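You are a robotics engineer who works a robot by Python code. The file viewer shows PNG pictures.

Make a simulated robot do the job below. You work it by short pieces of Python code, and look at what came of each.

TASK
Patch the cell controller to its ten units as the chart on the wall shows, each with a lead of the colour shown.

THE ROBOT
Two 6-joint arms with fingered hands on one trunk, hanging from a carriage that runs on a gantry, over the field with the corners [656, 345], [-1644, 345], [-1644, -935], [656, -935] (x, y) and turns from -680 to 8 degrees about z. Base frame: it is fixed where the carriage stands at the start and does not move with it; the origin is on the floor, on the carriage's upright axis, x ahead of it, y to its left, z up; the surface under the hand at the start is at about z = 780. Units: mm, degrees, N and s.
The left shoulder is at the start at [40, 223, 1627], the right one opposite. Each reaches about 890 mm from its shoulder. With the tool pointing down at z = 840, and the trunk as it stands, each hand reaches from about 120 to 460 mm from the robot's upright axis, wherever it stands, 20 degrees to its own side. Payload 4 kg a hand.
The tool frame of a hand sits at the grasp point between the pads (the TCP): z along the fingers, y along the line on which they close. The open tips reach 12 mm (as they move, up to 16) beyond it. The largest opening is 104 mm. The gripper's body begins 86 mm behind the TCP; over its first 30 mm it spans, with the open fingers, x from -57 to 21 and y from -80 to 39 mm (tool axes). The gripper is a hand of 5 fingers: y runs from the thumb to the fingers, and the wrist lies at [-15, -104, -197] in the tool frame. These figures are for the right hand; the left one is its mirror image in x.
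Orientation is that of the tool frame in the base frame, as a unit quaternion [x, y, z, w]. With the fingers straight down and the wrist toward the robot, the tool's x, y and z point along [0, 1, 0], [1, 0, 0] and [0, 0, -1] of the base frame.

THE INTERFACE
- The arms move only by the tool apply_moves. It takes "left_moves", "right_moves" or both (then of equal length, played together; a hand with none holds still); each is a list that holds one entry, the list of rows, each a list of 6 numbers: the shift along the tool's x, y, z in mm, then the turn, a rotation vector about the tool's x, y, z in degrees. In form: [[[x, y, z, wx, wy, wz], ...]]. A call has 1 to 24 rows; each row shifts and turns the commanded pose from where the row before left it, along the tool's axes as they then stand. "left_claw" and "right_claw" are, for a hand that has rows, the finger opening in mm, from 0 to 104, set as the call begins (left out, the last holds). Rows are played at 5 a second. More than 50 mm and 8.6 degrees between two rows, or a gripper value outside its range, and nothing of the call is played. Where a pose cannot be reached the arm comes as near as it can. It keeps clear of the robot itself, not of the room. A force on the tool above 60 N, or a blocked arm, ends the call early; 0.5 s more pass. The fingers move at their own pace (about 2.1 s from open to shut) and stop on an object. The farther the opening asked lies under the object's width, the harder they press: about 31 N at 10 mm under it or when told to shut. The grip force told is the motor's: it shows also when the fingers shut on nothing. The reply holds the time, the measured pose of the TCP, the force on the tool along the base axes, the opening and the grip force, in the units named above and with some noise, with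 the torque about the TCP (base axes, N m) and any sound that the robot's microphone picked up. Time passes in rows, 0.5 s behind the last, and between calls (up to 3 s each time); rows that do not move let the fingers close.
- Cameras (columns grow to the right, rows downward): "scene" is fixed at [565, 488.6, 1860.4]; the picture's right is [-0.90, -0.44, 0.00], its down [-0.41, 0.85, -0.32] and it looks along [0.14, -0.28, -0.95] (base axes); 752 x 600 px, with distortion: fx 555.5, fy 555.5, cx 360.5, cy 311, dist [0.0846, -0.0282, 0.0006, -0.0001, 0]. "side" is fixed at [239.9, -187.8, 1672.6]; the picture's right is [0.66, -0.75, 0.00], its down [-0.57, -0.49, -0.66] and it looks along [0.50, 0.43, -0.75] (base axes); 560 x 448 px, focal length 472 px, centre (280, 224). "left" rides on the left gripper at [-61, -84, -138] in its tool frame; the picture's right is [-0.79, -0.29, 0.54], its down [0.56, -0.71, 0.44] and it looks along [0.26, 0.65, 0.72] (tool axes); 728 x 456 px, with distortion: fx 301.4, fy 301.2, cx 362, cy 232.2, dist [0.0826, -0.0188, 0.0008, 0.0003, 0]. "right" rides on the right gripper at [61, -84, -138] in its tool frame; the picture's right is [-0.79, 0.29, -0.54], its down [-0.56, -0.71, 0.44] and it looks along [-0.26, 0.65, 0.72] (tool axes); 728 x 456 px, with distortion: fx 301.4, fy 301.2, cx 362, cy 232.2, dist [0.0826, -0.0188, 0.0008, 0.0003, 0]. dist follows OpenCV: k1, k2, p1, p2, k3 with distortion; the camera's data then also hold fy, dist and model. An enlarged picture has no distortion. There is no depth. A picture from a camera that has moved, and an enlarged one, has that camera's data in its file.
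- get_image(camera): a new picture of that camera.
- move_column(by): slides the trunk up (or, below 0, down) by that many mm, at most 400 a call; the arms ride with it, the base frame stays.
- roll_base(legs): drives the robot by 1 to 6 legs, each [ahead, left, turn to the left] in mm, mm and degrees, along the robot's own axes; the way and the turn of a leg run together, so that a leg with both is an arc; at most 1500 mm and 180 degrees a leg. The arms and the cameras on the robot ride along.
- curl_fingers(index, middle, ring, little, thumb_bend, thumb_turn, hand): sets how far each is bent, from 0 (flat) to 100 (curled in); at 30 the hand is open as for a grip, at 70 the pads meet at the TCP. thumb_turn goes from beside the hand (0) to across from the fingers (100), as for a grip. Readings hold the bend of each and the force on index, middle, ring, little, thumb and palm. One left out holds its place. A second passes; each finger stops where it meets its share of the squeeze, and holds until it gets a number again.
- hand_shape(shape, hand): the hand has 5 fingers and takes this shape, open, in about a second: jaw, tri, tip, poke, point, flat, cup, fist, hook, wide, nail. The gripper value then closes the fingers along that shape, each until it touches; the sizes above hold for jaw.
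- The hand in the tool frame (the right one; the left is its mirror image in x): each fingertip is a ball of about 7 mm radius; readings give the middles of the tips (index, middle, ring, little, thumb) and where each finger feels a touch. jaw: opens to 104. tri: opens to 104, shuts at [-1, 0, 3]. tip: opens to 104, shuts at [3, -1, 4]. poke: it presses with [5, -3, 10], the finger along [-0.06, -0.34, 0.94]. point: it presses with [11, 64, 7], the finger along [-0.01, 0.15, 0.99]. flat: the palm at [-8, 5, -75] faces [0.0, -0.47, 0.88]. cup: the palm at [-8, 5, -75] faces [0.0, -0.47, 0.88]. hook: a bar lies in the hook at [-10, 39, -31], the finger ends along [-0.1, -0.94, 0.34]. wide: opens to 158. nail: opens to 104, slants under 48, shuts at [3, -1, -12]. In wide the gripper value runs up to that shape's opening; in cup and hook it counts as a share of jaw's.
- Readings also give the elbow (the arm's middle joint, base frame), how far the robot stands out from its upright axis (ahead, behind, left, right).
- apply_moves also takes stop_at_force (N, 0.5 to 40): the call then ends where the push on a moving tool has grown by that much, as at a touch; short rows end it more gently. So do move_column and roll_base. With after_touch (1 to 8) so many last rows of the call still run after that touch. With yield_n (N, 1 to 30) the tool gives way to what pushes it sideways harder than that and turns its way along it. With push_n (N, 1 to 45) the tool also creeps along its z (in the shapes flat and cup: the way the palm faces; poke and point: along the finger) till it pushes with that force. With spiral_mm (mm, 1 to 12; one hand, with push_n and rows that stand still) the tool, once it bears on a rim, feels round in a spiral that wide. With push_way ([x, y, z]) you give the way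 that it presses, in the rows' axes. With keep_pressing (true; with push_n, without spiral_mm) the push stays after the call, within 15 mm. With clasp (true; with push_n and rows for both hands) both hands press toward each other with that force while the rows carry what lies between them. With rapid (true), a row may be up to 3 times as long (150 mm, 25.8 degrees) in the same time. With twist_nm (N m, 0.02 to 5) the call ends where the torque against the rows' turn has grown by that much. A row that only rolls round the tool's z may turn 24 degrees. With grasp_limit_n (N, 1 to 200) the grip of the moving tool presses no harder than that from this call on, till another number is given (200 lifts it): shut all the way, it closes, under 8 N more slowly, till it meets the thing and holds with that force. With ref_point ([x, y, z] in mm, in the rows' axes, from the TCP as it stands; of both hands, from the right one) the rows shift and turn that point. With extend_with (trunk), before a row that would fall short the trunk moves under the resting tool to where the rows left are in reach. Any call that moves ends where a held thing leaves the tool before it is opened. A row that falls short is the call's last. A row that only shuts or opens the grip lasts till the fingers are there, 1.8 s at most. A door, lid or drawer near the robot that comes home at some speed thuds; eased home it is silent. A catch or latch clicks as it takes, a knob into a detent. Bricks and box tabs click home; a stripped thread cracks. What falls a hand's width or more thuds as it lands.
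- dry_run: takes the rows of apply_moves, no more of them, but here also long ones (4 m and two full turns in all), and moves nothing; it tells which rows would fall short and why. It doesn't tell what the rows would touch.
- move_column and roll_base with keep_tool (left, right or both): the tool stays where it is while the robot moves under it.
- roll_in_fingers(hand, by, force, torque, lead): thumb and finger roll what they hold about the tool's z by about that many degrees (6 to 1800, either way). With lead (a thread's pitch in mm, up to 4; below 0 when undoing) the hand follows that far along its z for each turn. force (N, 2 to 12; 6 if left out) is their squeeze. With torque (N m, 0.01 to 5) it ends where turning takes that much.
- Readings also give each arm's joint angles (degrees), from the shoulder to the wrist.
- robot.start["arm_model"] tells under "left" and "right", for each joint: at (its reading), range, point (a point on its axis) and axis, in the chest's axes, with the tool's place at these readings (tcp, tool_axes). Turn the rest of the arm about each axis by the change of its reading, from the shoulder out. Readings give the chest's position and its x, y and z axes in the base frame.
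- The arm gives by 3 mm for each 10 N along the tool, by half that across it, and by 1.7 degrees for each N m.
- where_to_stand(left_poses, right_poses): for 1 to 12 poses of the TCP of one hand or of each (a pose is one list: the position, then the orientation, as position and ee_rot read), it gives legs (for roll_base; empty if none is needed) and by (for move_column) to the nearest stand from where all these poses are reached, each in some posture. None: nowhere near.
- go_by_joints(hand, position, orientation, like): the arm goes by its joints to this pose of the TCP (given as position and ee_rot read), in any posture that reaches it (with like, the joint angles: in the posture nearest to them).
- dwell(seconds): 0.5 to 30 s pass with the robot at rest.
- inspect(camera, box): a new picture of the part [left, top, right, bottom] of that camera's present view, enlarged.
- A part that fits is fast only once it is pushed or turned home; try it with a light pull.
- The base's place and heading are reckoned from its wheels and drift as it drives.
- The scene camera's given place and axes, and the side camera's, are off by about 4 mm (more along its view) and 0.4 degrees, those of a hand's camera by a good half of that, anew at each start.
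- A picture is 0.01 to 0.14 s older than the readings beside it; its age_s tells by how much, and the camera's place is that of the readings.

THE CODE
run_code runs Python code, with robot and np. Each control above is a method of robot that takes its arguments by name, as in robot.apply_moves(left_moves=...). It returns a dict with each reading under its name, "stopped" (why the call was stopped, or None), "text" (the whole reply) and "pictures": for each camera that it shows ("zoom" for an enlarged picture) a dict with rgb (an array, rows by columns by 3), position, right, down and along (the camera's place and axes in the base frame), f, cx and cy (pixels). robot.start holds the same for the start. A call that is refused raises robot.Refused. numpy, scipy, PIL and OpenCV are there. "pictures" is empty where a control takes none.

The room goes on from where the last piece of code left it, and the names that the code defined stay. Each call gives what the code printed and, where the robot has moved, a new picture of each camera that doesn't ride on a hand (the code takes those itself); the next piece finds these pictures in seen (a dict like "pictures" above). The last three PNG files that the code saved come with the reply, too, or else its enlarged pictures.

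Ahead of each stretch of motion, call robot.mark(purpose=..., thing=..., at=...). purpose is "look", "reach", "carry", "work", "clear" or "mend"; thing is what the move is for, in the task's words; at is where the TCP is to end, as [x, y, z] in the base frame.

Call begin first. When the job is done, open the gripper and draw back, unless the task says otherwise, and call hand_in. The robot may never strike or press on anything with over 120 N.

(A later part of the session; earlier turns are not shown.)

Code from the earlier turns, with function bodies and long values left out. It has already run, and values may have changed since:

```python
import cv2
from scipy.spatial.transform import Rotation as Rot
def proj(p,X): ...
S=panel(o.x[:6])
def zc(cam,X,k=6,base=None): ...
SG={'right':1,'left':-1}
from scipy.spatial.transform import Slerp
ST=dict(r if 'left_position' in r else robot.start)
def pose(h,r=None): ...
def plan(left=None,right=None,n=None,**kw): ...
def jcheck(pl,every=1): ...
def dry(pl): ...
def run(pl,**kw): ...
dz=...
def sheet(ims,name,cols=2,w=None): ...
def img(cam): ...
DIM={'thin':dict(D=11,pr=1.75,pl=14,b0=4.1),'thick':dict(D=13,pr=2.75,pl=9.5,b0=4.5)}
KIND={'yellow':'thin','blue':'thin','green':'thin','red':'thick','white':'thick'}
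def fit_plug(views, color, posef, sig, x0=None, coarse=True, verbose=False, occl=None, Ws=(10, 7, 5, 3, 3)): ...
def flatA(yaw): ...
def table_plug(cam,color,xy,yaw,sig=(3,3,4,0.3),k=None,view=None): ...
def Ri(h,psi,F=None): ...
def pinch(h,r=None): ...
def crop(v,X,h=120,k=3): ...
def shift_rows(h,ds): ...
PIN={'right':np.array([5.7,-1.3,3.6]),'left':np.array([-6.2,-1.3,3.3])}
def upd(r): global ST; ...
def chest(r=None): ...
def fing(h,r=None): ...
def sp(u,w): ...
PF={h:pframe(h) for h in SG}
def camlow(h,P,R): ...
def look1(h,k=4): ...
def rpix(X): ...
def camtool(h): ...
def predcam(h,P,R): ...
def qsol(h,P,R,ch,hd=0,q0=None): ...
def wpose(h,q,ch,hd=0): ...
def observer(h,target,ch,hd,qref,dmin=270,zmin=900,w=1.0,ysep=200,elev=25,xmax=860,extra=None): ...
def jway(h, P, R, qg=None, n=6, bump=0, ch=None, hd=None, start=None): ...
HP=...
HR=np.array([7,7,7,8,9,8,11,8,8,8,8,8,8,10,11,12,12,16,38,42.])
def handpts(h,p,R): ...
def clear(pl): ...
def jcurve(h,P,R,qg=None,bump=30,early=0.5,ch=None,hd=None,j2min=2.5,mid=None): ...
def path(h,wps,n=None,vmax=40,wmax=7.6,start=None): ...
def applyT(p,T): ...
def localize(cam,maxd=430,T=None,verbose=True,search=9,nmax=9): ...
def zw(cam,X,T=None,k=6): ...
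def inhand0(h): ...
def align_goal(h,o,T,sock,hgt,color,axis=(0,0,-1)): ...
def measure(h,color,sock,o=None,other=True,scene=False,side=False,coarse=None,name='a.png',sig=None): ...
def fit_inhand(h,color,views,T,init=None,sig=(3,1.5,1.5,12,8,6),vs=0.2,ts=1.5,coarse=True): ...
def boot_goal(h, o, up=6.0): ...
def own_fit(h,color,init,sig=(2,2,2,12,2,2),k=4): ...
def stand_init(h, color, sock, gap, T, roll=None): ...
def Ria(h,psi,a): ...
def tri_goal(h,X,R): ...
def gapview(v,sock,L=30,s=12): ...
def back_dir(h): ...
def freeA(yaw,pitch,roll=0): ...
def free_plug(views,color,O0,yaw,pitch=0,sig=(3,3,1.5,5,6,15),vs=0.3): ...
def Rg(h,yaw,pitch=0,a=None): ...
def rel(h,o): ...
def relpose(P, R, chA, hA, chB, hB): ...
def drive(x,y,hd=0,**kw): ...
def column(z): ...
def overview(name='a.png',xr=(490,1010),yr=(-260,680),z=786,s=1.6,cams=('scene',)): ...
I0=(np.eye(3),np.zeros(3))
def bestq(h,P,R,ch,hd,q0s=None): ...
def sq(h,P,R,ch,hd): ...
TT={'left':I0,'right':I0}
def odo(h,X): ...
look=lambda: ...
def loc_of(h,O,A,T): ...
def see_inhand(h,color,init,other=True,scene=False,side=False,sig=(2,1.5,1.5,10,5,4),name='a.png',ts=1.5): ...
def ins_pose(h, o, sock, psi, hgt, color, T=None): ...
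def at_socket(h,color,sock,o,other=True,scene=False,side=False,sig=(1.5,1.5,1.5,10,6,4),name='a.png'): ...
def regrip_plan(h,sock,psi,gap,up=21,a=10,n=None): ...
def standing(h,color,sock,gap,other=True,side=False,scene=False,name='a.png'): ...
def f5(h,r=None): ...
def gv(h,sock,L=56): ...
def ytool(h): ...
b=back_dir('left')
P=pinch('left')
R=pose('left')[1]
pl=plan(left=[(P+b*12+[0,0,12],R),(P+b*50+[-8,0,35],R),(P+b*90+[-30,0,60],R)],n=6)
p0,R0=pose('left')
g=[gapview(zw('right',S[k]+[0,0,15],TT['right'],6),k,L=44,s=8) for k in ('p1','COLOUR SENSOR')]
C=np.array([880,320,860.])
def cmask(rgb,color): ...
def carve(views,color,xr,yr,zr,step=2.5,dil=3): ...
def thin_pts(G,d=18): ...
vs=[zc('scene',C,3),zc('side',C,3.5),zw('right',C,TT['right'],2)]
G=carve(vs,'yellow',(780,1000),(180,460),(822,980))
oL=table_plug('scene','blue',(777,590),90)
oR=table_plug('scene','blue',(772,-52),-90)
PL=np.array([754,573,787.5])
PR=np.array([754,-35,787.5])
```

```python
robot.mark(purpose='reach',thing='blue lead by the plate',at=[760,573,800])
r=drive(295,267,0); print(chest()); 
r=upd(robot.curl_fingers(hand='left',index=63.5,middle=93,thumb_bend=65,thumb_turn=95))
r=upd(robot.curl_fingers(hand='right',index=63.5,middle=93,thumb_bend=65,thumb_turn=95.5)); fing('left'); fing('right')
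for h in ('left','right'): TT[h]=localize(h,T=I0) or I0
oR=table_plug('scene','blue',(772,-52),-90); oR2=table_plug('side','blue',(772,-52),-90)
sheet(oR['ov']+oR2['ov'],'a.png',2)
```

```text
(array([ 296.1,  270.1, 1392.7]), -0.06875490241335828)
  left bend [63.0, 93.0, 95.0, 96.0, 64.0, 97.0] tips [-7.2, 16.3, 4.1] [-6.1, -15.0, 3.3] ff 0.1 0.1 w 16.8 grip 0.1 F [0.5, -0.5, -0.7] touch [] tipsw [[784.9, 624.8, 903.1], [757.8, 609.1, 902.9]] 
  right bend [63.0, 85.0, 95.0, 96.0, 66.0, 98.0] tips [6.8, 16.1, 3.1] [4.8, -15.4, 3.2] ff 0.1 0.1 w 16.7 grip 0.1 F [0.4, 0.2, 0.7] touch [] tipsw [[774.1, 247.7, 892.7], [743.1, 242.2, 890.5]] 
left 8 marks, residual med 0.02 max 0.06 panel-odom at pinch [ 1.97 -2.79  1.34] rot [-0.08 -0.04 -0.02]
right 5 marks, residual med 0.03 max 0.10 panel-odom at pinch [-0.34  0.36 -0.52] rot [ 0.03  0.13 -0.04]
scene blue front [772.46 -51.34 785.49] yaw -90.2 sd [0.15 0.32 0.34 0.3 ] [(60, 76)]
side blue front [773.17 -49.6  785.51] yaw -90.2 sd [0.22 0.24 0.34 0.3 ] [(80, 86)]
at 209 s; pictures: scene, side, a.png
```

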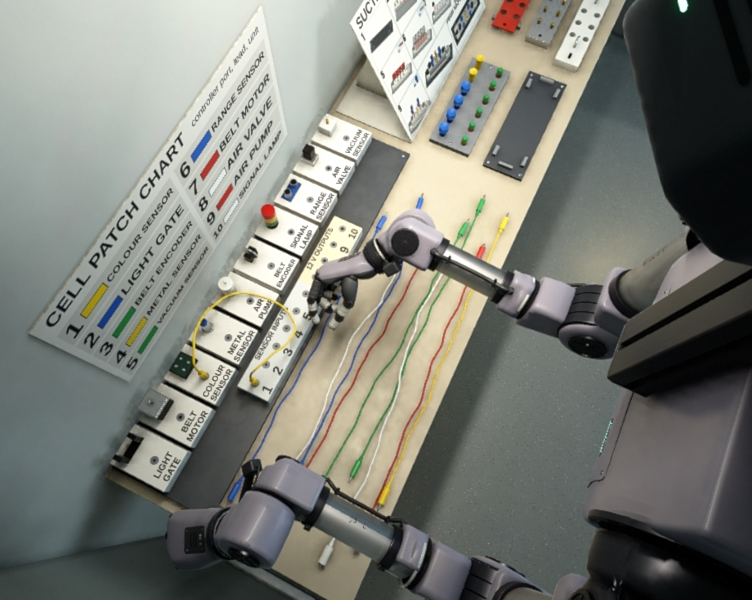

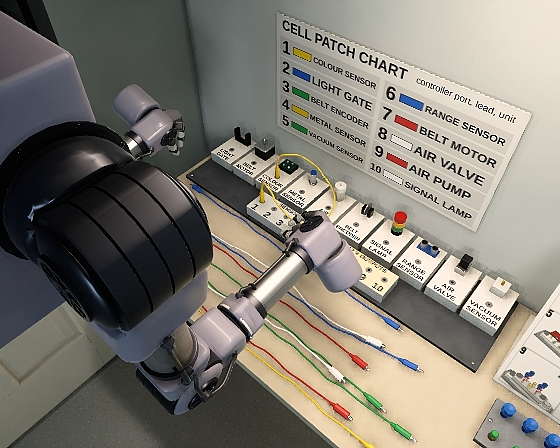

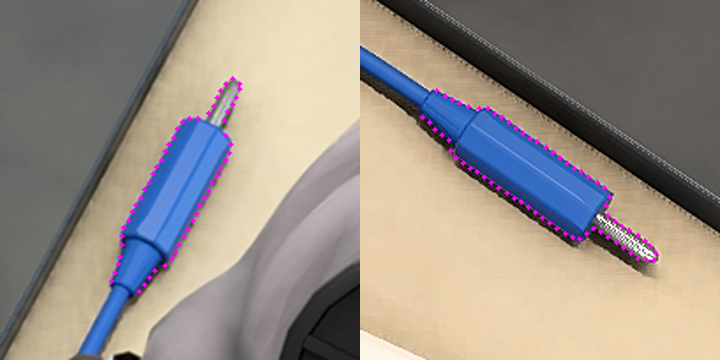

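```python
HN=['pinch','itip','ttip','iDIP','iPIP','tIP','tMCP','lPIP','lDIP','rPIP','rDIP','mPIP','mDIP','lMCP','iMCP','heelL','heelI','cam','wrist0','wrist']
BOX={'plate':([790,-222,770],[1003,638,788]),'ctrl':([797,9,780],[864,409,822]),'units':([878,-208,780],[1003,626,822]),'dev':([950,-208,780],[1003,626,872]),'lamp':([955,60,780],[1003,106,890]),'wall':([1003,-2000,0],[1100,2000,3000]),'table':([505,-2000,700],[1003,655,780]),'easel':([760,-900,780],[1003,-240,1150]),'lwall':([-2000,800,0],[2000,900,3000])}
SEATED={'p1':'yellow','COLOUR SENSOR':'yellow'}
LYING={'L3l':((717,560),(719,590),6.5),'L3r':((707,-19),(717,-47),6.5),'L4l':((691,480),(691,510),5.5),'L4r':((716,-97),(721,-127),5.5),'L5l':((685,562),(685,592),6.5),'L5r':((657,-20),(655,-50),6.5),
 'L6l':((641,495),(643,525),5.5),'L6r':((610,-86),(608,-116),5.5),'L7l':((597,427),(597,457),5.5),'L7r':((597,-155),(599,-185),5.5),'L8l':((579,579),(580,609),6.5),'L8r':((607,-1),(605,-31),6.5),
 'L9l':((535,533),(535,563),6.5),'L9r':((554,-51),(556,-81),6.5),'L10l':((528,447),(529,477),5.5),'L10r':((537,-137),(537,-167),5.5)}
def segd(P,a,b):
    a=np.array(a,float); b=np.array(b,float); t=np.clip((P-a)@(b-a)/((b-a)@(b-a)),0,1); return np.linalg.norm(P-a-t[...,None]*(b-a),axis=-1)
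def hpts(h,p,R,op=15):
    Hh=HP.copy(); Hh[1,1]=op; Hh[2,1]=-op; Hh[3,1]+=(op-12)*0.7; Hh[5,1]-=(op-14)*0.7; return (Hh*[SG[h],1,1])@R.T+p
def clr(h,poses,skip=(),op=15,show=8,off=(0,0,0),prt=True):
    A=np.array([hpts(h,p,R,op) for p,R in poses])[:,1:]+off; rr=HR[1:]; res=[]
    def add(k,D):
        if k in skip: return
        D=D-rr; i,j=np.unravel_index(D.argmin(),D.shape); res.append((D[i,j],k,HN[j+1],i))
    for k,(a,b) in BOX.items(): add(k,np.linalg.norm(np.maximum(np.maximum(np.array(a)-A,A-np.array(b)),0),axis=-1))
    for k in SEATED: add(k,np.minimum(segd(A,S[k],S[k]+[0,0,26])-6.5,segd(A,S[k],S[k]+[0,0,44])-3))
    for k,(a,b,r_) in LYING.items(): add(k,segd(A,list(a)+[780+r_],list(b)+[780+r_])-r_)
    res.sort(); 
    if prt: print('  ',h,'clear:',', '.join('%s/%s %.0f @%d'%(k,n,d,i) for d,k,n,i in res if d<show) or '>%d'%show)
    return res[0]
def clrp(pl,**kw):
    for h,ps in pl.items(): clr(h,ps,**kw)
def tp(h,P,R): return (np.array(P,float)-R@PIN[h],R)
for h,y,yaws in (('left',573,(90,85)),('right',-34,(-90,-85,-78))):
    for yaw in yaws:
        R=Rg(h,yaw); print(h,yaw)
        for x,z in ((770,798),(762,792.5),(753,787.5)): clr(h,[tp(h,[x,y,z],R)])
sheet([crop(zc('scene',[780,-20,790]),[780,-20,790],200,1)],'a.png')
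```

```text
left 90
   left clear: plate/itip 4 @0
   left clear: plate/iDIP 2 @0, table/ttip 6 @0
   left clear: table/ttip 1 @0, L3l/tIP 2 @0, plate/iDIP 3 @0
left 85
   left clear: plate/itip 4 @0
   left clear: plate/iDIP 3 @0, table/ttip 6 @0
   left clear: table/ttip 1 @0, L3l/tIP 1 @0, plate/iDIP 5 @0
right -90
   right clear: ctrl/iMCP -6 @0, plate/itip 3 @0
   right clear: ctrl/iPIP -3 @0, plate/iDIP 2 @0, table/ttip 5 @0
   right clear: table/ttip 0 @0, ctrl/iPIP 3 @0, plate/iDIP 3 @0
right -85
   right clear: ctrl/iPIP -6 @0, plate/itip 4 @0
   right clear: ctrl/iPIP -4 @0, plate/iDIP 2 @0, table/ttip 5 @0
   right clear: table/ttip 0 @0, plate/iDIP 5 @0, ctrl/iPIP 5 @0, L3r/tIP 7 @0
right -78
   right clear: ctrl/iPIP -8 @0, plate/itip 4 @0
   right clear: ctrl/iPIP 0 @0, plate/iDIP 3 @0, table/ttip 5 @0
   right clear: table/ttip 0 @0, L3r/tIP 5 @0, plate/iDIP 7 @0
at 209 s; pictures: a.png
```

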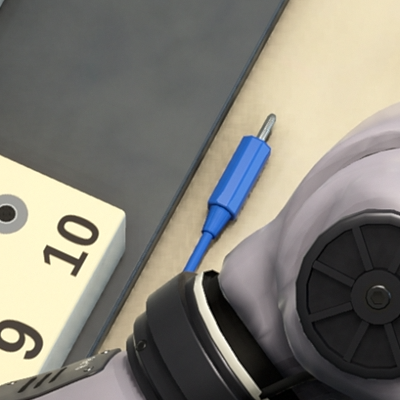

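```python
ch,hd=chest()
HL=(odo('left',[770,569,815]),Rg('left',90,0,45)); HRr=(odo('right',[766,-30,815]),Rg('right',-90,0,58))
print(sq('left',*HL,ch,hd),sq('right',*HRr,ch,hd))
ql,_,_=bestq('left',*HL,ch,hd); qr,_,_=bestq('right',*HRr,ch,hd)
pl=plan(left=jcurve('left',*HL,ql,bump=15,early=1.3),right=jcurve('right',*HRr,qr,bump=35,early=1.3,mid=-35)); dry(pl); clrp(pl,show=25); clear(pl)
print(np.array([p+R@PIN['right'] for p,R in pl['right'][::2]]).round(0).tolist())
```

```text
[ -1  -9  71 -72 -41  26] e0 j3 [ -2  -8  80 -48 -42  12] e0 j4
  left 13 rows; end q [ -1.  -9.  71. -72. -41.  26.] margin 14 err 0.0 min|q6| 41 max step 5
  right 13 rows; end q [ -2.  -8.  80. -48. -42.  12.] margin 14 err 0.0 min|q6| 42 max step 8
  dry: every row is in reach
left fingertips at the last pose, as now bent (base frame): [[786.0, 571.0, 812.0], [755.0, 548.0, 859.0], [760.0, 553.0, 877.0], [757.0, 559.0, 893.0], [755.0, 571.0, 813.0]]
right fingertips at the last pose, as now bent (base frame): [[784.0, -31.0, 816.0], [749.0, -30.0, 849.0], [758.0, -28.0, 883.0], [755.0, -38.0, 897.0], [752.0, -33.0, 816.0]]
   left clear: plate/itip 19 @12
   right clear: ctrl/iPIP 21 @12, plate/itip 22 @12
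  left lowest 806 lowest over panel 816 max x 813 y 406..685
  right lowest 808 lowest over panel 820 max x 810 y -64..240
  hands apart 298; pinch distance max 619
[[753.0, 231.0, 890.0], [739.0, 169.0, 889.0], [729.0, 107.0, 890.0], [727.0, 50.0, 886.0], [736.0, 5.0, 870.0], [753.0, -21.0, 841.0], [767.0, -30.0, 816.0]]
at 209 s; pictures: scene, side
```

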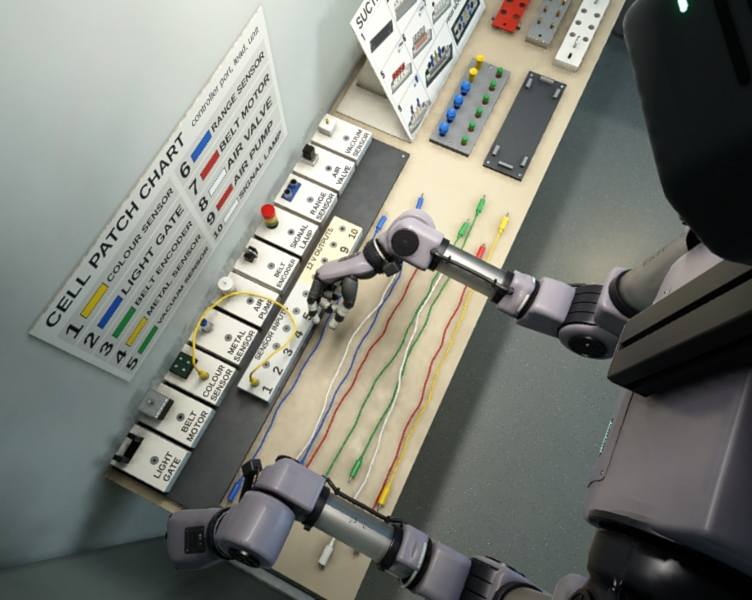

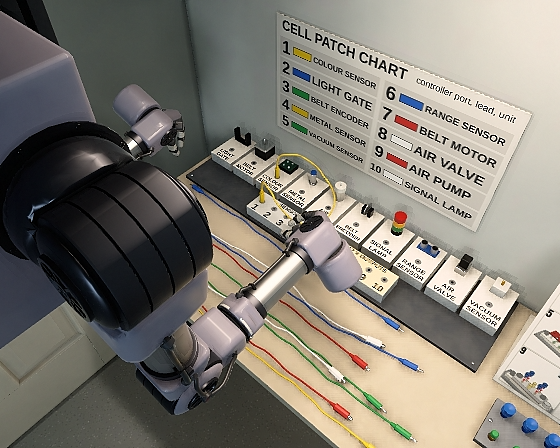

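```python
r=run(pl)
def own_plug(h,color,O,yaw,z=None,sig=(4,4,4,0.3)):
    # plug on the table seen by the hand's own camera, in the arm's own (odometry) frame
    zt=(z if z is not None else 780-TT[h][1][2]*0-dz(h))+DIM[KIND[color]]['D']/2; O0=np.r_[odo(h,[O[0],O[1],785])[:2],zt]
    v=zc(h,O0-flatA(yaw)[:,0]*14,4); f=lambda x,i:(O0+np.array([x[0],x[1],x[3]]),flatA(yaw+x[2]))
    o=fit_plug([v],color,f,sig); o['O'],o['A']=f(o['x'],0); o['yaw']=yaw+o['x'][2]
    print(h,'own view: front',o['O'],'yaw %.1f'%o['yaw'],'sd',o['sd'],o['q']); return o
def dz(h):
    p=pinch(h); return (TT[h][0]@p+TT[h][1]-p)[2]
for h in ('left','right'): TT[h]=localize(h,T=TT[h]) or TT[h]
aL=own_plug('left','blue',oL['O'],90); aR=own_plug('right','blue',oR['O'],-90)
print(odo('left',oL['O']),odo('right',oR['O'])); fing('left'); fing('right')
sheet(aL['ov']+aR['ov'],'a.png',2)
```

```text
left 5 marks, residual med 0.02 max 0.04 panel-odom at pinch [ 2.83 -0.32  1.49] rot [0.09 0.02 0.03]
right 11 marks, residual med 0.07 max 0.11 panel-odom at pinch [-1.33 -2.04 -0.26] rot [ 0.13  0.06 -0.09]
left own view: front [775.68 592.85 784.05] yaw 90.3 sd [0.29 0.47 0.28 0.28] [(46, 129)]
right own view: front [774.6  -49.85 786.08] yaw -90.4 sd [0.21 0.29 0.19 0.27] [(92, 147)]
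[774.32 590.19 783.97] [773.85 -49.37 785.79]
  left bend [63.0, 93.0, 95.0, 96.0, 64.0, 97.0] tips [-7.2, 16.3, 4.1] [-6.1, -15.0, 3.3] ff 0.1 0.1 w 16.8 grip 0.0 F [0.3, 0.1, 0.3] touch [] tipsw [[786.0, 571.4, 812.3], [754.7, 572.5, 812.9]] 
  right bend [63.0, 93.0, 95.0, 96.0, 66.0, 98.0] tips [6.8, 16.1, 3.1] [4.8, -15.4, 3.2] ff 0.0 0.0 w 16.8 grip 0.0 F [0.2, 0.1, 0.2] touch [] tipsw [[784.7, -31.6, 815.5], [753.2, -34.0, 815.6]]
at 212 s; pictures: scene, side, a.png
```

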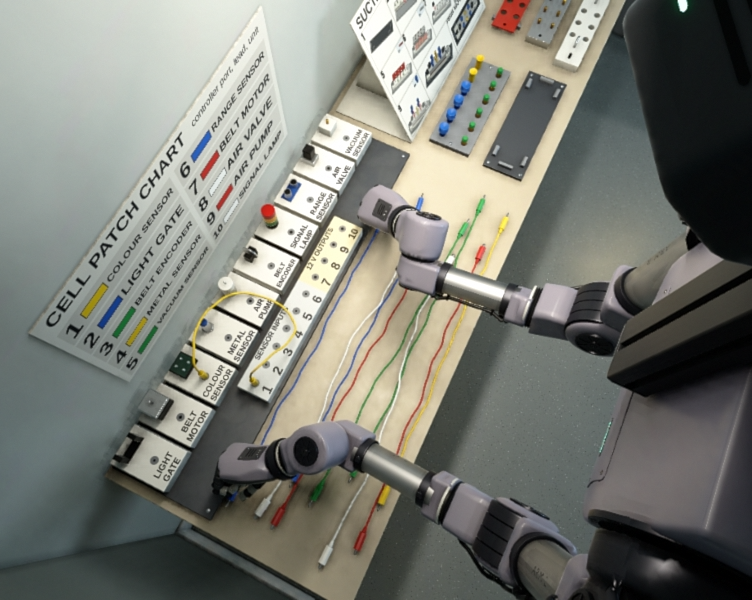

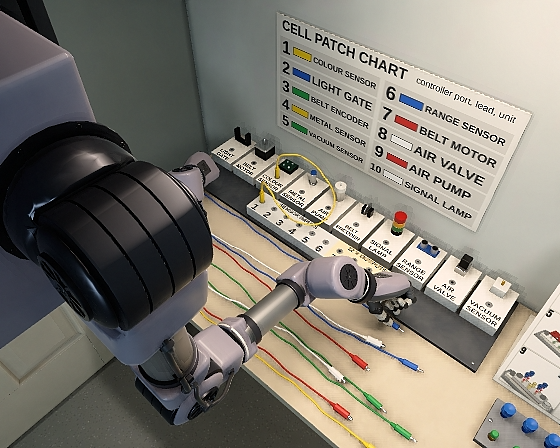

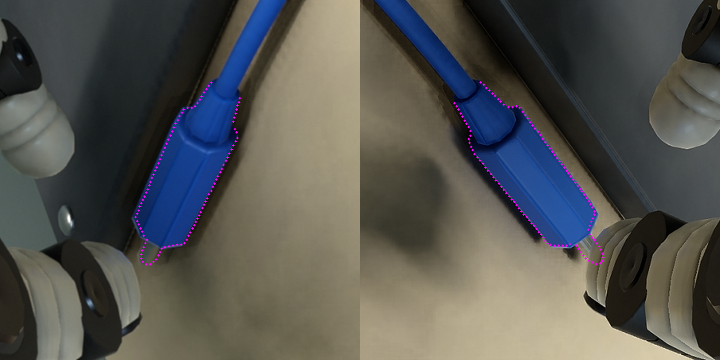

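```python
robot.mark(purpose='work',thing='slide the blue plugs off the plate edge',at=[746,570,790])
wl=[([x-17.5,570.3,z],Rg('left',90,0,a)) for x,z,a in ((784.5,800,45),(782,794.8,45),(778,792.4,43),(771,791.4,39),(763.5,790.5,33))]
wr=[([x-17.5,-29.5,z],Rg('right',-90,0,a)) for x,z,a in ((785.3,800,58),(784.8,794,58),(782,791.8,56),(774,791.3,47),(765.5,790.5,35))]
pl={'left':[tp('left',*w) for w in wl],'right':[tp('right',*w) for w in wr]}
pl={h:[ (0.5*(pose(h)[0]+ps[0][0]),ps[0][1]) ]+ps for h,ps in pl.items()}
for h in pl:
    ps=pl[h]; out=ps[:4]
    for a,b in zip(ps[3:-1],ps[4:]):
        Rm=Slerp([0,1],Rot.from_matrix(np.array([a[1],b[1]])))(0.5).as_matrix(); Pm=0.5*(a[0]+a[1]@PIN[h]+b[0]+b[1]@PIN[h]); out+=[tp(h,Pm,Rm),b]
    pl[h]=out
jcheck(pl); clr('left',pl['left'],off=(2.8,0,0)); clr('right',pl['right'],off=(-1.3,-2,0))
r=run(pl,stop_at_force=5); fing('left'); fing('right')
def own_plug(h,color,xy,yaw,zt=780.3,sig=(4,4,8,0.3)):
    O0=np.r_[xy[0],xy[1],zt+DIM[KIND[color]]['D']/2]
    v=zc(h,O0-flatA(yaw)[:,0]*20,4); f=lambda x,i:(O0+np.array([x[0],x[1],x[3]]),flatA(yaw+x[2]))
    o=fit_plug([v],color,f,sig); o['O'],o['A']=f(o['x'],0); o['yaw']=yaw+o['x'][2]; o['v']=v
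    print(h,'own view: front',o['O'],'mid',(o['O']-o['A'][:,0]*17)[:2],'yaw %.1f'%o['yaw'],'sd',o['sd'],o['q']); return o
sheet([zc('left',pinch('left'),3.5),zc('right',pinch('right'),3.5),crop(zc('scene',pinch('left')),pinch('left'),150,1.5),crop(zc('side',pinch('right')),pinch('right'),150,1.5)],'a.png',2)
```

```text
left 8 rows; end q [ -1.  -9.  59. -95. -45.  43.] margin 14 err 0.0 min|q6| 40 max step 5
  right 8 rows; end q [ -2.  -9.  60. -93. -44.  42.] margin 14 err 0.0 min|q6| 38 max step 11
   left clear: plate/itip 2 @2, table/ttip 4 @7, L3l/tIP 4 @7
   right clear: plate/itip 3 @2, table/ttip 3 @7, ctrl/iPIP 4 @5, L3r/ttip 7 @7
  left bend [63.0, 93.0, 95.0, 96.0, 64.0, 97.0] tips [-7.1, 17.4, 3.3] [-6.1, -15.0, 3.3] ff 0.0 0.0 w 17.5 grip 0.1 F [-0.2, 0.1, -0.3] touch [] tipsw [[773.3, 569.4, 790.7], [740.9, 570.7, 790.6]] stopped in row 8 (right hand): the force on the tool changed by as much as was asked; the commanded pose now lies on the row's line, as far along as the tool got
  right bend [65.0, 93.0, 95.0, 96.0, 65.0, 98.0] tips [6.8, 15.3, 2.8] [4.8, -15.4, 3.2] ff 1.4 0.0 w 15.8 grip 0.6 F [-0.6, -0.6, 0.0] touch [[15.9, 38.7, -40.1]] tipsw [[774.5, -26.8, 793.6], [743.8, -29.3, 793.8]] stopped in row 8 (right hand): the force on the tool changed by as much as was asked; the commanded pose now lies on the row's line, as far along as the tool got
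at 214 s; pictures: scene, side, a.png
```

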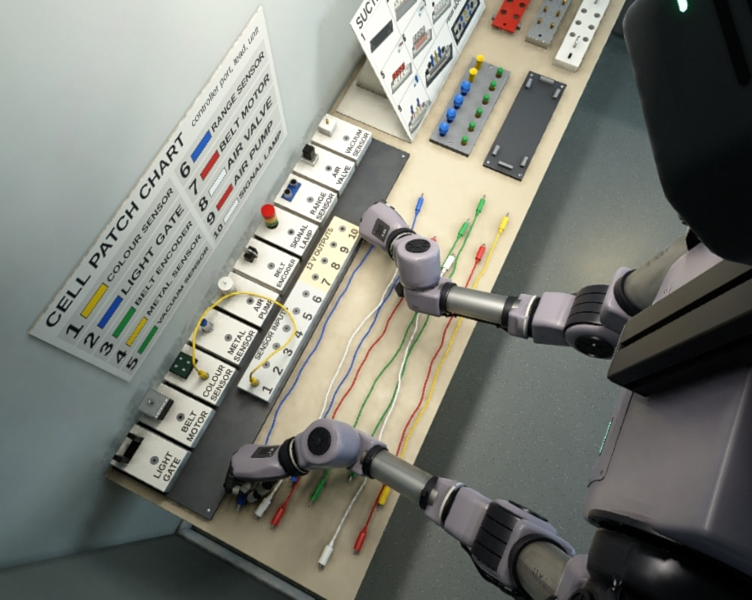

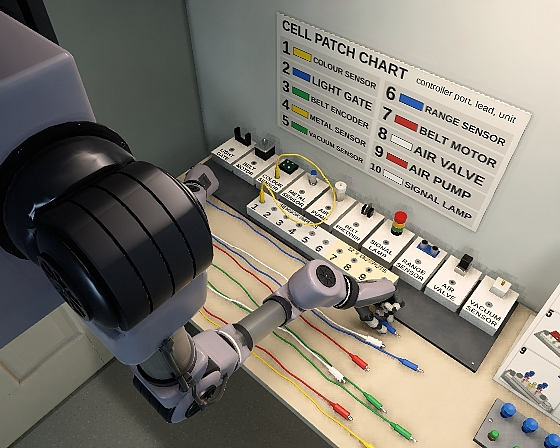

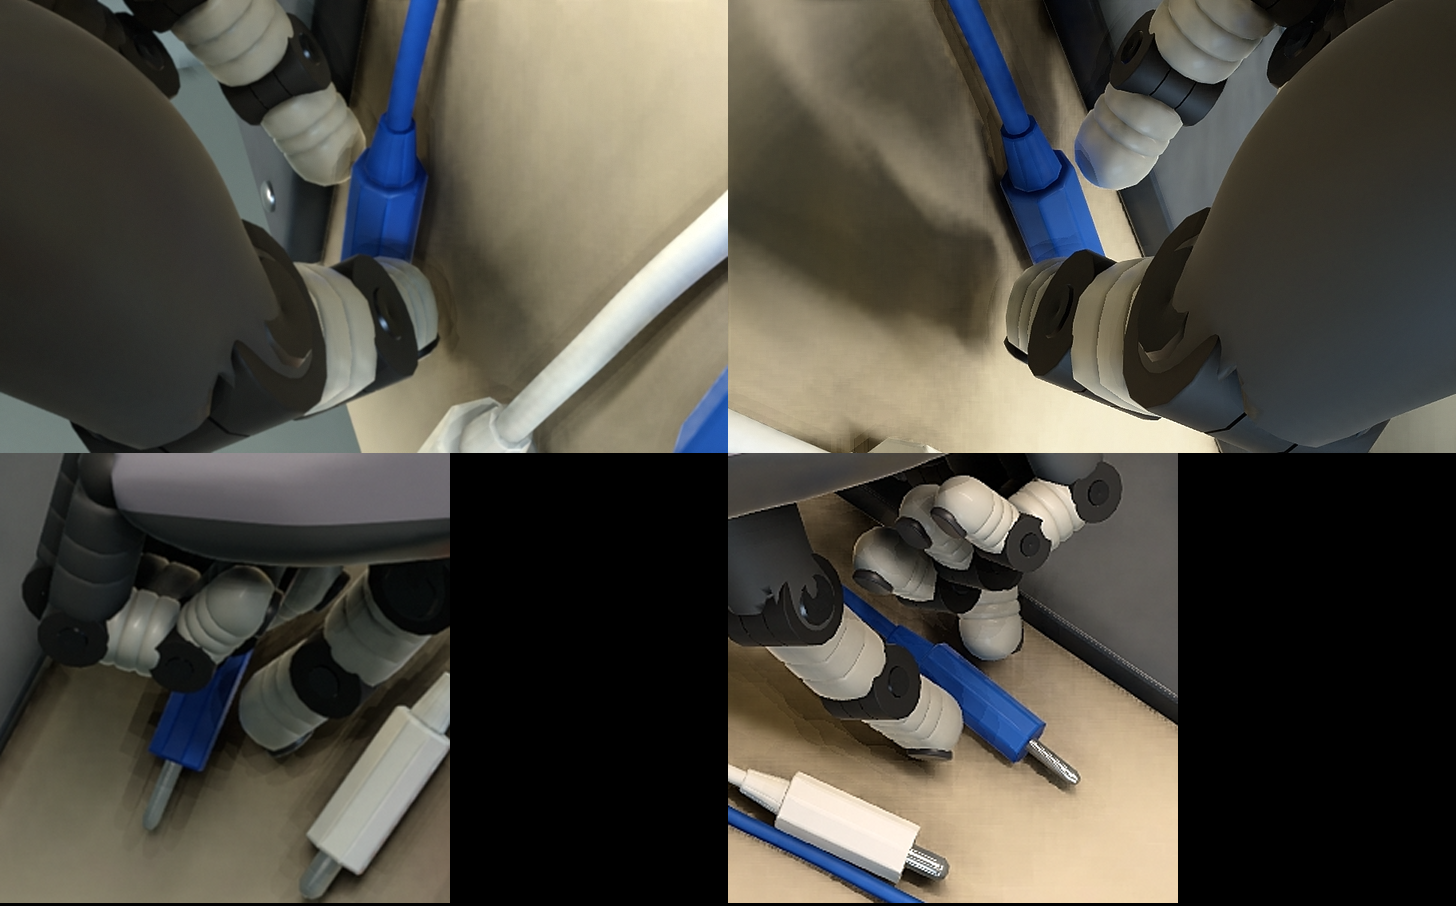

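```python
p,R=pose('right'); print('touch',TT['right'][0]@(p+R@np.array([15.9,38.7,-40.1]))+TT['right'][1]); clr('right',[pose('right')],off=(-1.3,-2,0))
print(np.degrees(np.arcsin(-R[2,2])))
bL=table_plug('scene','blue',(764,590),90,sig=(4,4,8,0.3)); bR=table_plug('side','blue',(759,-50),-100,sig=(4,4,8,0.3))
aL=own_plug('left','blue',odo('left',bL['O'])[:2],bL['yaw']); aR=own_plug('right','blue',odo('right',bR['O'])[:2],bR['yaw'])
sheet(bL['ov']+bR['ov']+aL['ov']+aR['ov'],'a.png',4)
```

```text
touch [795.06   6.92 820.1 ]
   right clear: ctrl/iPIP 3 @0, table/ttip 6 @0
48.29164251281016
scene blue front [756.8  588.79 785.5 ] yaw 95.1 sd [0.11 0.2  0.47 0.3 ] [(49, 103)]
side blue front [759.65 -49.1  785.5 ] yaw -95.6 sd [0.24 0.23 0.57 0.3 ] [(51, 86)]
left own view: front [755.93 591.4  786.1 ] mid [758.   574.53] yaw 97.0 sd [0.45 0.63 0.43 0.27] [(55, 135)]
right own view: front [757.77 -47.63 785.98] mid [759.24 -30.7 ] yaw -95.0 sd [0.35 0.44 0.33 0.26] [(61, 146)]
at 214 s; pictures: a.png
```

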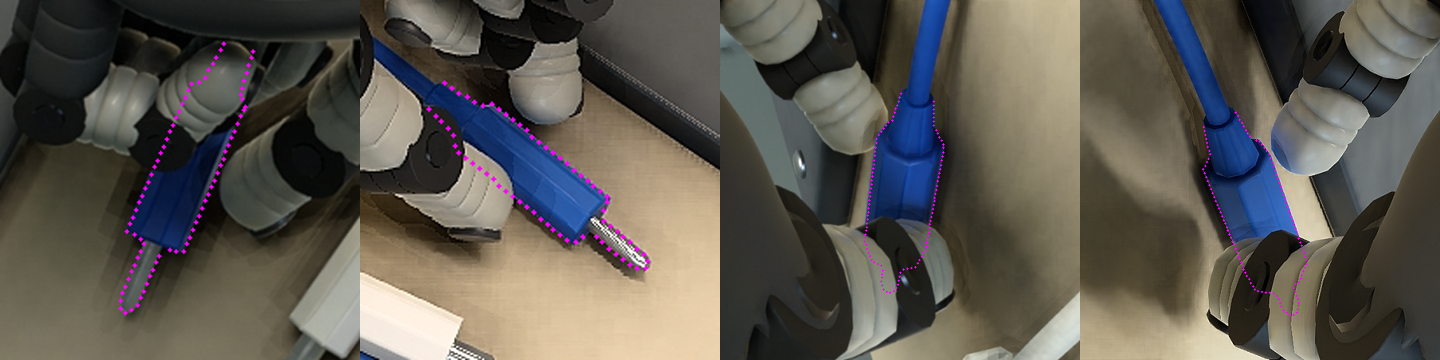

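```python
BOX['ctrl']=([795,7,780],[864,409,822])
pl=plan(left=[([750,569,790.3],Rg('left',90,0,36)),([746.8,569,790],Rg('left',90,0,32))],right=[([750,-26,791.3],Rg('right',-88,0,42)),([743.5,-26,790.6],Rg('right',-85,0,38))],n=4)
clr('left',pl['left'],off=(2.8,0,0)); clr('right',pl['right'],off=(-1.3,-2,0))
r=run(pl,stop_at_force=5); fing('left'); fing('right')
aL=own_plug('left','blue',(752,591),95,sig=(3,2,8,0.3)); aR=own_plug('right','blue',(750,-47.5),-92,sig=(3,2,8,0.3))
bR=table_plug('side','blue',(750,-49),-92,sig=(4,4,8,0.3)); bL=table_plug('scene','blue',(753,589),95,sig=(4,4,8,0.3))
sheet(bL['ov']+bR['ov']+aL['ov']+aR['ov'],'a.png',4)
```

```text
left clear: table/ttip 3 @3, L3l/tIP 4 @3, plate/iDIP 6 @0
   right clear: ctrl/iPIP 0 @0, table/ttip 3 @3, L3r/ttip 4 @3
  left bend [63.0, 93.0, 95.0, 96.0, 64.0, 97.0] tips [-7.1, 17.4, 3.3] [-6.1, -15.0, 3.3] ff 0.0 0.0 w 17.5 grip 0.0 F [1.1, 0.0, 0.0] touch [] tipsw [[766.6, 567.2, 790.6], [734.2, 568.7, 790.8]] 
  right bend [63.0, 93.0, 95.0, 96.0, 65.0, 98.0] tips [7.0, 17.4, 4.3] [4.8, -15.4, 3.2] ff 0.0 0.0 w 17.5 grip 0.1 F [-0.1, -0.3, 0.2] touch [] tipsw [[762.1, -23.3, 788.4], [729.5, -27.6, 790.0]] 
left own view: front [752.48 590.39 785.82] mid [754.83 573.56] yaw 97.9 sd [0.58 0.77 0.7  0.19] [(38, 132)]
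right own view: front [748.57 -50.41 786.24] mid [750.65 -33.54] yaw -97.0 sd [0.45 0.51 0.42 0.2 ] [(68, 143)]
side blue front [746.3  -47.53 785.49] yaw -97.6 sd [0.21 0.28 0.38 0.3 ] [(61, 84)]
scene blue front [751.83 588.31 785.5 ] yaw 97.1 sd [0.1  0.2  0.41 0.3 ] [(59, 103)]
at 216 s; pictures: scene, side, a.png
```

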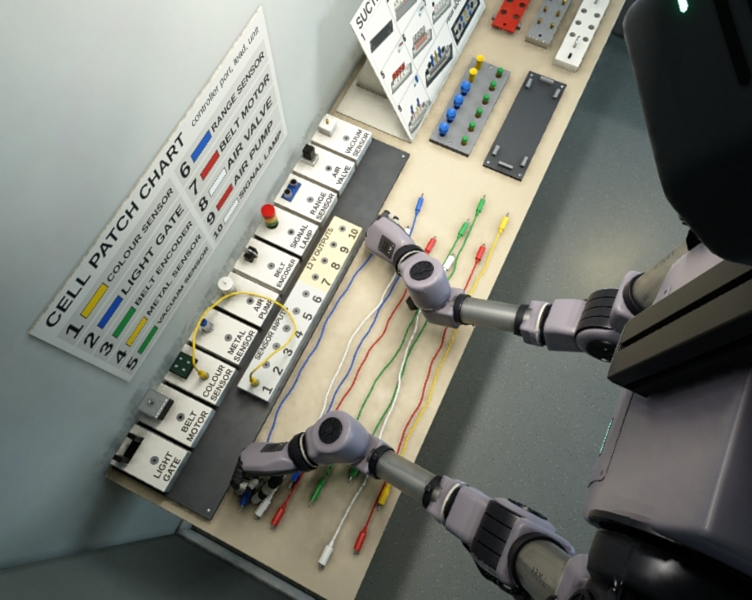

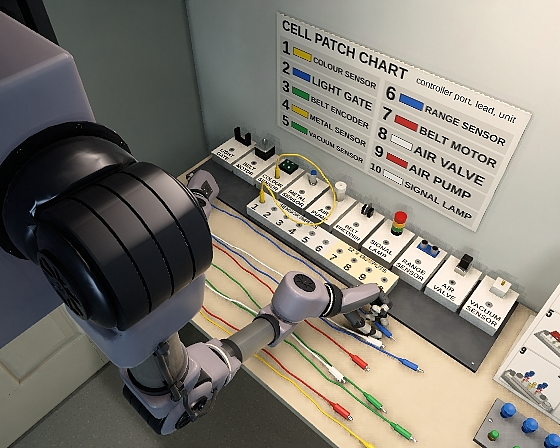

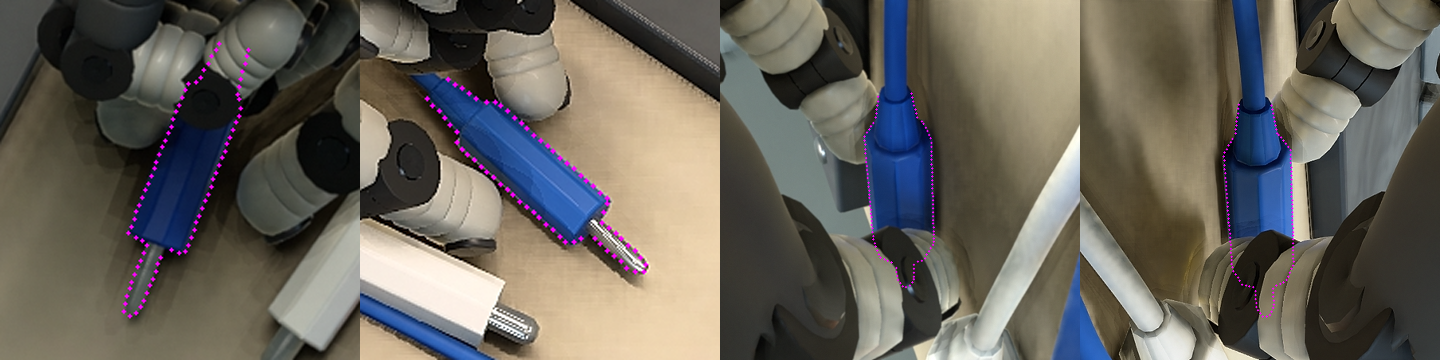

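```python
robot.mark(purpose='reach',thing='both plugs of the blue lead',at=[752,572,787])
gl=([752.3,572,788.6],Rg('left',94,0)); gr=([747.6,-30,788.0],Rg('right',-91,0))
pl=plan(left=[gl],right=[gr],n=3); clr('left',pl['left'],off=(2.8,0,0)); clr('right',pl['right'],off=(-1.3,-2,0))
print(camlow('left',*map(np.array,gl)),camlow('right',*map(np.array,gr)))
r=run(pl,stop_at_force=4); fing('left'); fing('right')
```

```text
left clear: plate/iDIP 2 @2, table/ttip 2 @2, L3l/tIP 5 @0
   right clear: table/ttip 1 @2, L3r/tIP 4 @0, ctrl/iPIP 5 @2
(array([668.42, 409.5 , 803.54]), np.float64(788.9501542151297)) (array([655.32, 128.38, 802.63]), np.float64(788.0408871426057))
  left bend [63.0, 93.0, 95.0, 96.0, 64.0, 97.0] tips [-6.4, 16.3, 4.0] [-6.1, -15.0, 3.3] ff 1.4 0.4 w 16.8 grip 0.8 F [1.0, 0.5, 1.7] touch [[-11.1, 17.0, 12.3], [-11.4, -16.8, 11.9]] tipsw [[769.2, 574.2, 788.0], [737.9, 572.5, 788.2]] 
  right bend [63.0, 93.0, 95.0, 96.0, 65.0, 98.0] tips [7.0, 17.4, 4.3] [4.8, -15.4, 3.2] ff 0.0 0.1 w 17.2 grip 0.0 F [0.1, 0.1, -0.5] touch [] tipsw [[764.6, -29.8, 789.9], [731.8, -30.3, 791.8]]
at 217 s; pictures: scene, side
```

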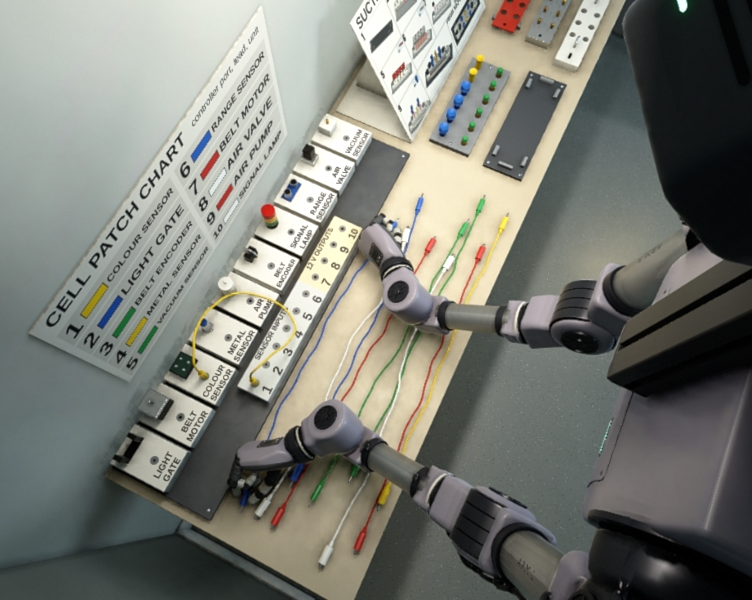

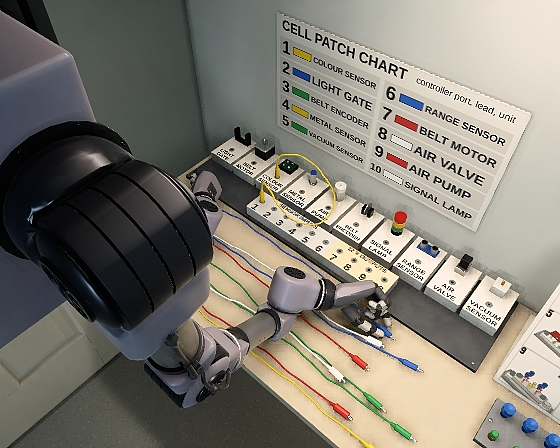

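```python
r=upd(robot.apply_moves(right_moves=shift_rows('right',[[0.3,0,-1.5]]*3),stop_at_force=2.5)); fing('right')
```

```text
right bend [63.0, 93.0, 95.0, 96.0, 64.0, 97.0] tips [7.0, 15.6, 3.8] [6.3, -14.5, 3.2] ff 1.8 0.1 w 15.5 grip 0.5 F [-1.0, 0.8, 1.5] touch [[11.1, 17.0, 13.4]] tipsw [[764.5, -28.9, 786.8], [734.4, -29.1, 787.2]] stopped in row 3 (right hand): the force on the tool changed by as much as was asked; the commanded pose now lies on the row's line, as far along as the tool got
at 218 s; pictures: scene, side
```

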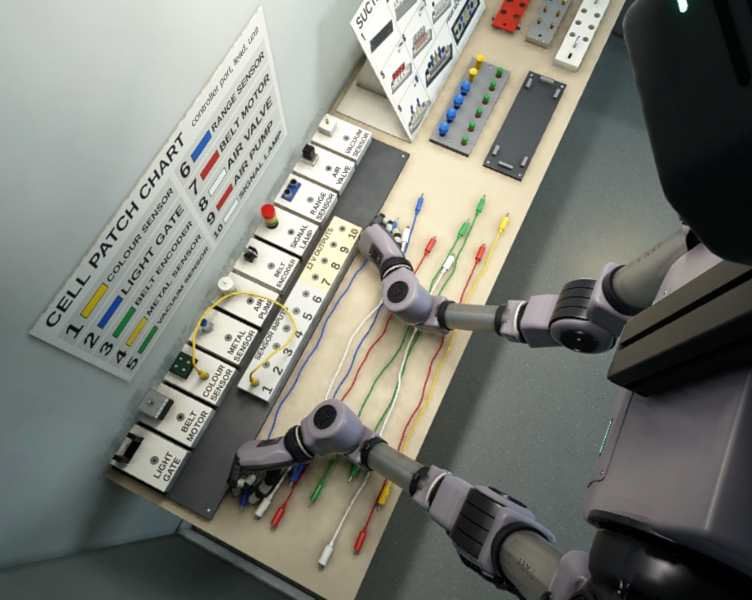

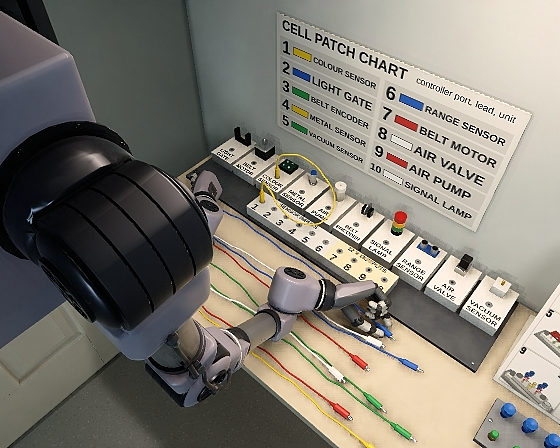

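```python
def pq(h,r=None):
    r=r or ST; t=np.array(r[h+'_fingertips'])[[0,4]]; T=r.get(h+'_touch') or [None]*5; R=pose(h,r)[1]; s=''
    for k,(i,j) in enumerate(((0,0),(4,1))):
        if T[i]: s+=' %s off(up-side,axial) %s'%('IT'[k],np.round([(np.array(T[i])-t[j])@PF[h][:,2]*SG[h],(np.array(T[i])-t[j])@PF[h][:,0]],1))
    print(' ',h,'t %.1f'%r['time_s'],'w',r[h+'_gripper_width'],'ff',r[h+'_finger forces'][0],r[h+'_finger forces'][4],'F',r[h+'_force'],'tips',t.tolist(),s,'pinch',pinch(h,r).round(1),r['stopped'] or '',[l for l in r['text'].split('\n') if 'heard' in l] or '')
r=upd(robot.curl_fingers(hand='left',index=72,thumb_bend=69)); pq('left')
r=upd(robot.curl_fingers(hand='right',index=72,thumb_bend=69)); pq('right')
print(PF['left'][:,2]*SG['left'],PF['right'][:,2]*SG['right'],pose('left')[1]@PF['left'][:,2]*SG['left'],pose('right')[1]@PF['right'][:,2]*SG['right'])
sheet([crop(zc(h,pinch(h),4),pinch(h),200,1) for h in ('left','right')],'a.png',2)
```

```text
left t 219.2 w 7.7 ff 2.9 5.7 F [0.3, -0.9, 3.9] tips [[-6.6, 10.0, 4.4], [-7.0, -11.5, 4.4]]  I off(up-side,axial) [-0.5 -1. ] T off(up-side,axial) [-3.7  2.4] pinch [753.  572.5 788.9]  
  right t 220.5 w 6.7 ff 4.5 4.9 F [-0.6, 0.0, 0.6] tips [[7.1, 13.3, 4.1], [6.2, -9.0, 3.4]]  I off(up-side,axial) [ 0.3 -0.4] T off(up-side,axial) [-0.1  0.4] pinch [747.4 -29.9 787.6]  
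[ 0.89  0.02 -0.45] [-0.89  0.02 -0.45] [ 0.01 -0.    1.  ] [-0. -0.  1.]
at 221 s; pictures: scene, side, a.png
```

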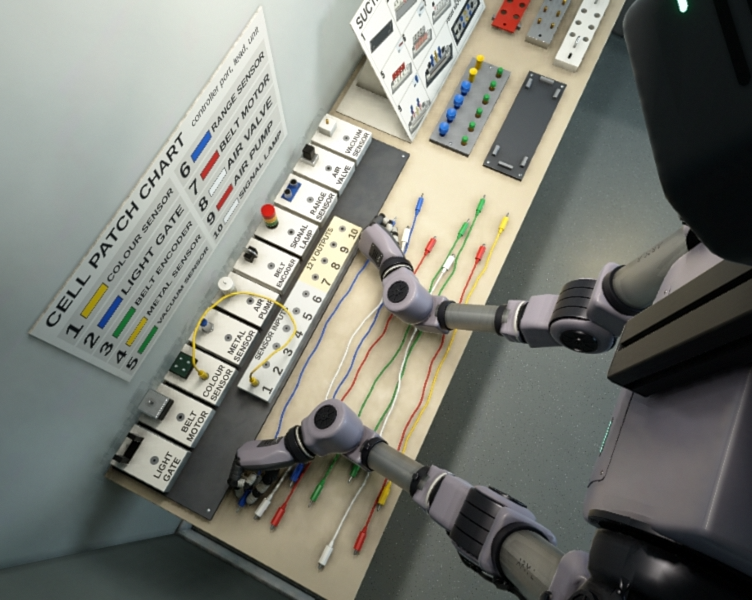

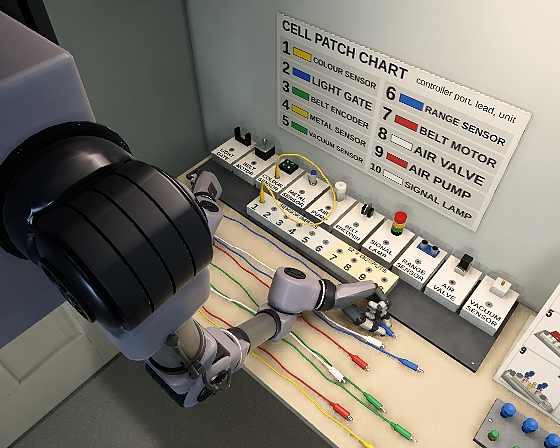

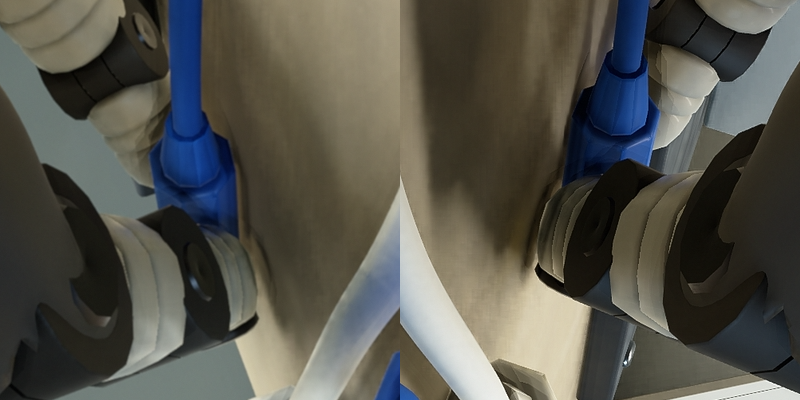

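```python
robot.mark(purpose='carry',thing='blue lead to LIGHT GATE and port 2',at=[924,587,865])
r=upd(robot.apply_moves(left_moves=shift_rows('left',[[-1,-1,5],[-2,-3,7]]),right_moves=shift_rows('right',[[-1,1,5],[-2,3,7]]))); pq('left'); pq('right')
r=upd(robot.curl_fingers(hand='left',index=73,thumb_bend=69.7)); r=upd(robot.curl_fingers(hand='right',index=73,thumb_bend=69.7)); pq('left'); pq('right')
def init_in(h,s=17):
    t=np.array(ST[h+'_fingertips']); y=t[0]-t[4]; y/=np.linalg.norm(y); d=PF[h][:,0]-y*(y@PF[h][:,0]); d/=np.linalg.norm(d)
    A=np.stack([d,y,np.cross(d,y)],1); return (t[0]+t[4])/2+d*s-A[:,2]*SG[h]*1.2,A
IH={}
IH['left']=see_inhand('left','blue',init_in('left'),other=False,scene=True,sig=(3,1,1.2,10,4,4),name='a.png')
IH['right']=see_inhand('right','blue',init_in('right'),other=False,side=True,sig=(3,1,1.2,10,4,4),name='b.png')
sheet(IH['left']['ov']+IH['right']['ov'],'a.png',4); import os; os.remove('b.png')
```

```text
left t 221.4 w 7.1 ff 2.9 3.0 F [0.1, -0.6, -0.5] tips [[-6.6, 10.0, 4.4], [-10.8, -12.1, 2.7]]  I off(up-side,axial) [-2.1 -1.2] T off(up-side,axial) [-0.9  2.1] pinch [748.9 568.  800.7]  
  right t 221.4 w 6.8 ff 4.5 4.5 F [-0.7, 0.1, 0.3] tips [[6.8, 13.5, 4.2], [5.9, -8.1, 3.1]]  I off(up-side,axial) [ 0.2 -0.3] T off(up-side,axial) [-0.1  0.6] pinch [745.  -24.9 799.6]  
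  left t 223.9 w 0.0 ff 0.0 0.0 F [0.2, 0.6, -0.2] tips [[-4.8, -3.0, -2.4], [-4.0, -13.0, 3.6]]  pinch [749.1 568.2 800.7]  
  right t 223.9 w 2.6 ff 8.5 8.3 F [-0.4, 0.2, 0.0] tips [[5.6, 3.0, 0.2], [5.7, -13.7, 4.6]]  I off(up-side,axial) [-4.8  2.2] T off(up-side,axial) [-2.  -1.2] pinch [745.2 -25.3 799.8]  
left x [-0.  0. -0.  0.  0.  0.  0.  0.  0.] sd [ 3.   1.   1.2 10.   4.   4.   1.5  1.5  1.5] [(0, 87), (0, 104)] 
   tip [759.17 593.64 807.16] dir [0.44 0.89 0.11] tilt 96.3 in tool: O [ 2.86  0.35 13.56] d [0.49 0.48 0.73]
   pinch 17.0 behind the front; axis - pinch (base) [ 0.25  0.02 -1.17]
right x [ 2.67 -0.34 -0.28 10.62  0.3  -2.12 -0.51 -0.83 -0.52] sd [1.37 0.87 1.16 6.65 3.34 1.55 1.1  1.33 1.36] [(0, 86), (38, 88)] 
   tip [745.96 -60.16 798.77] dir [ 0.2  -0.98  0.02] tilt 91.2 in tool: O [-2.22 -1.72 20.14] d [-0.47  0.19  0.86]
   pinch 19.7 behind the front; axis - pinch (base) [-0.02 -0.04 -1.49]
at 224 s; pictures: scene, side, a.png
```

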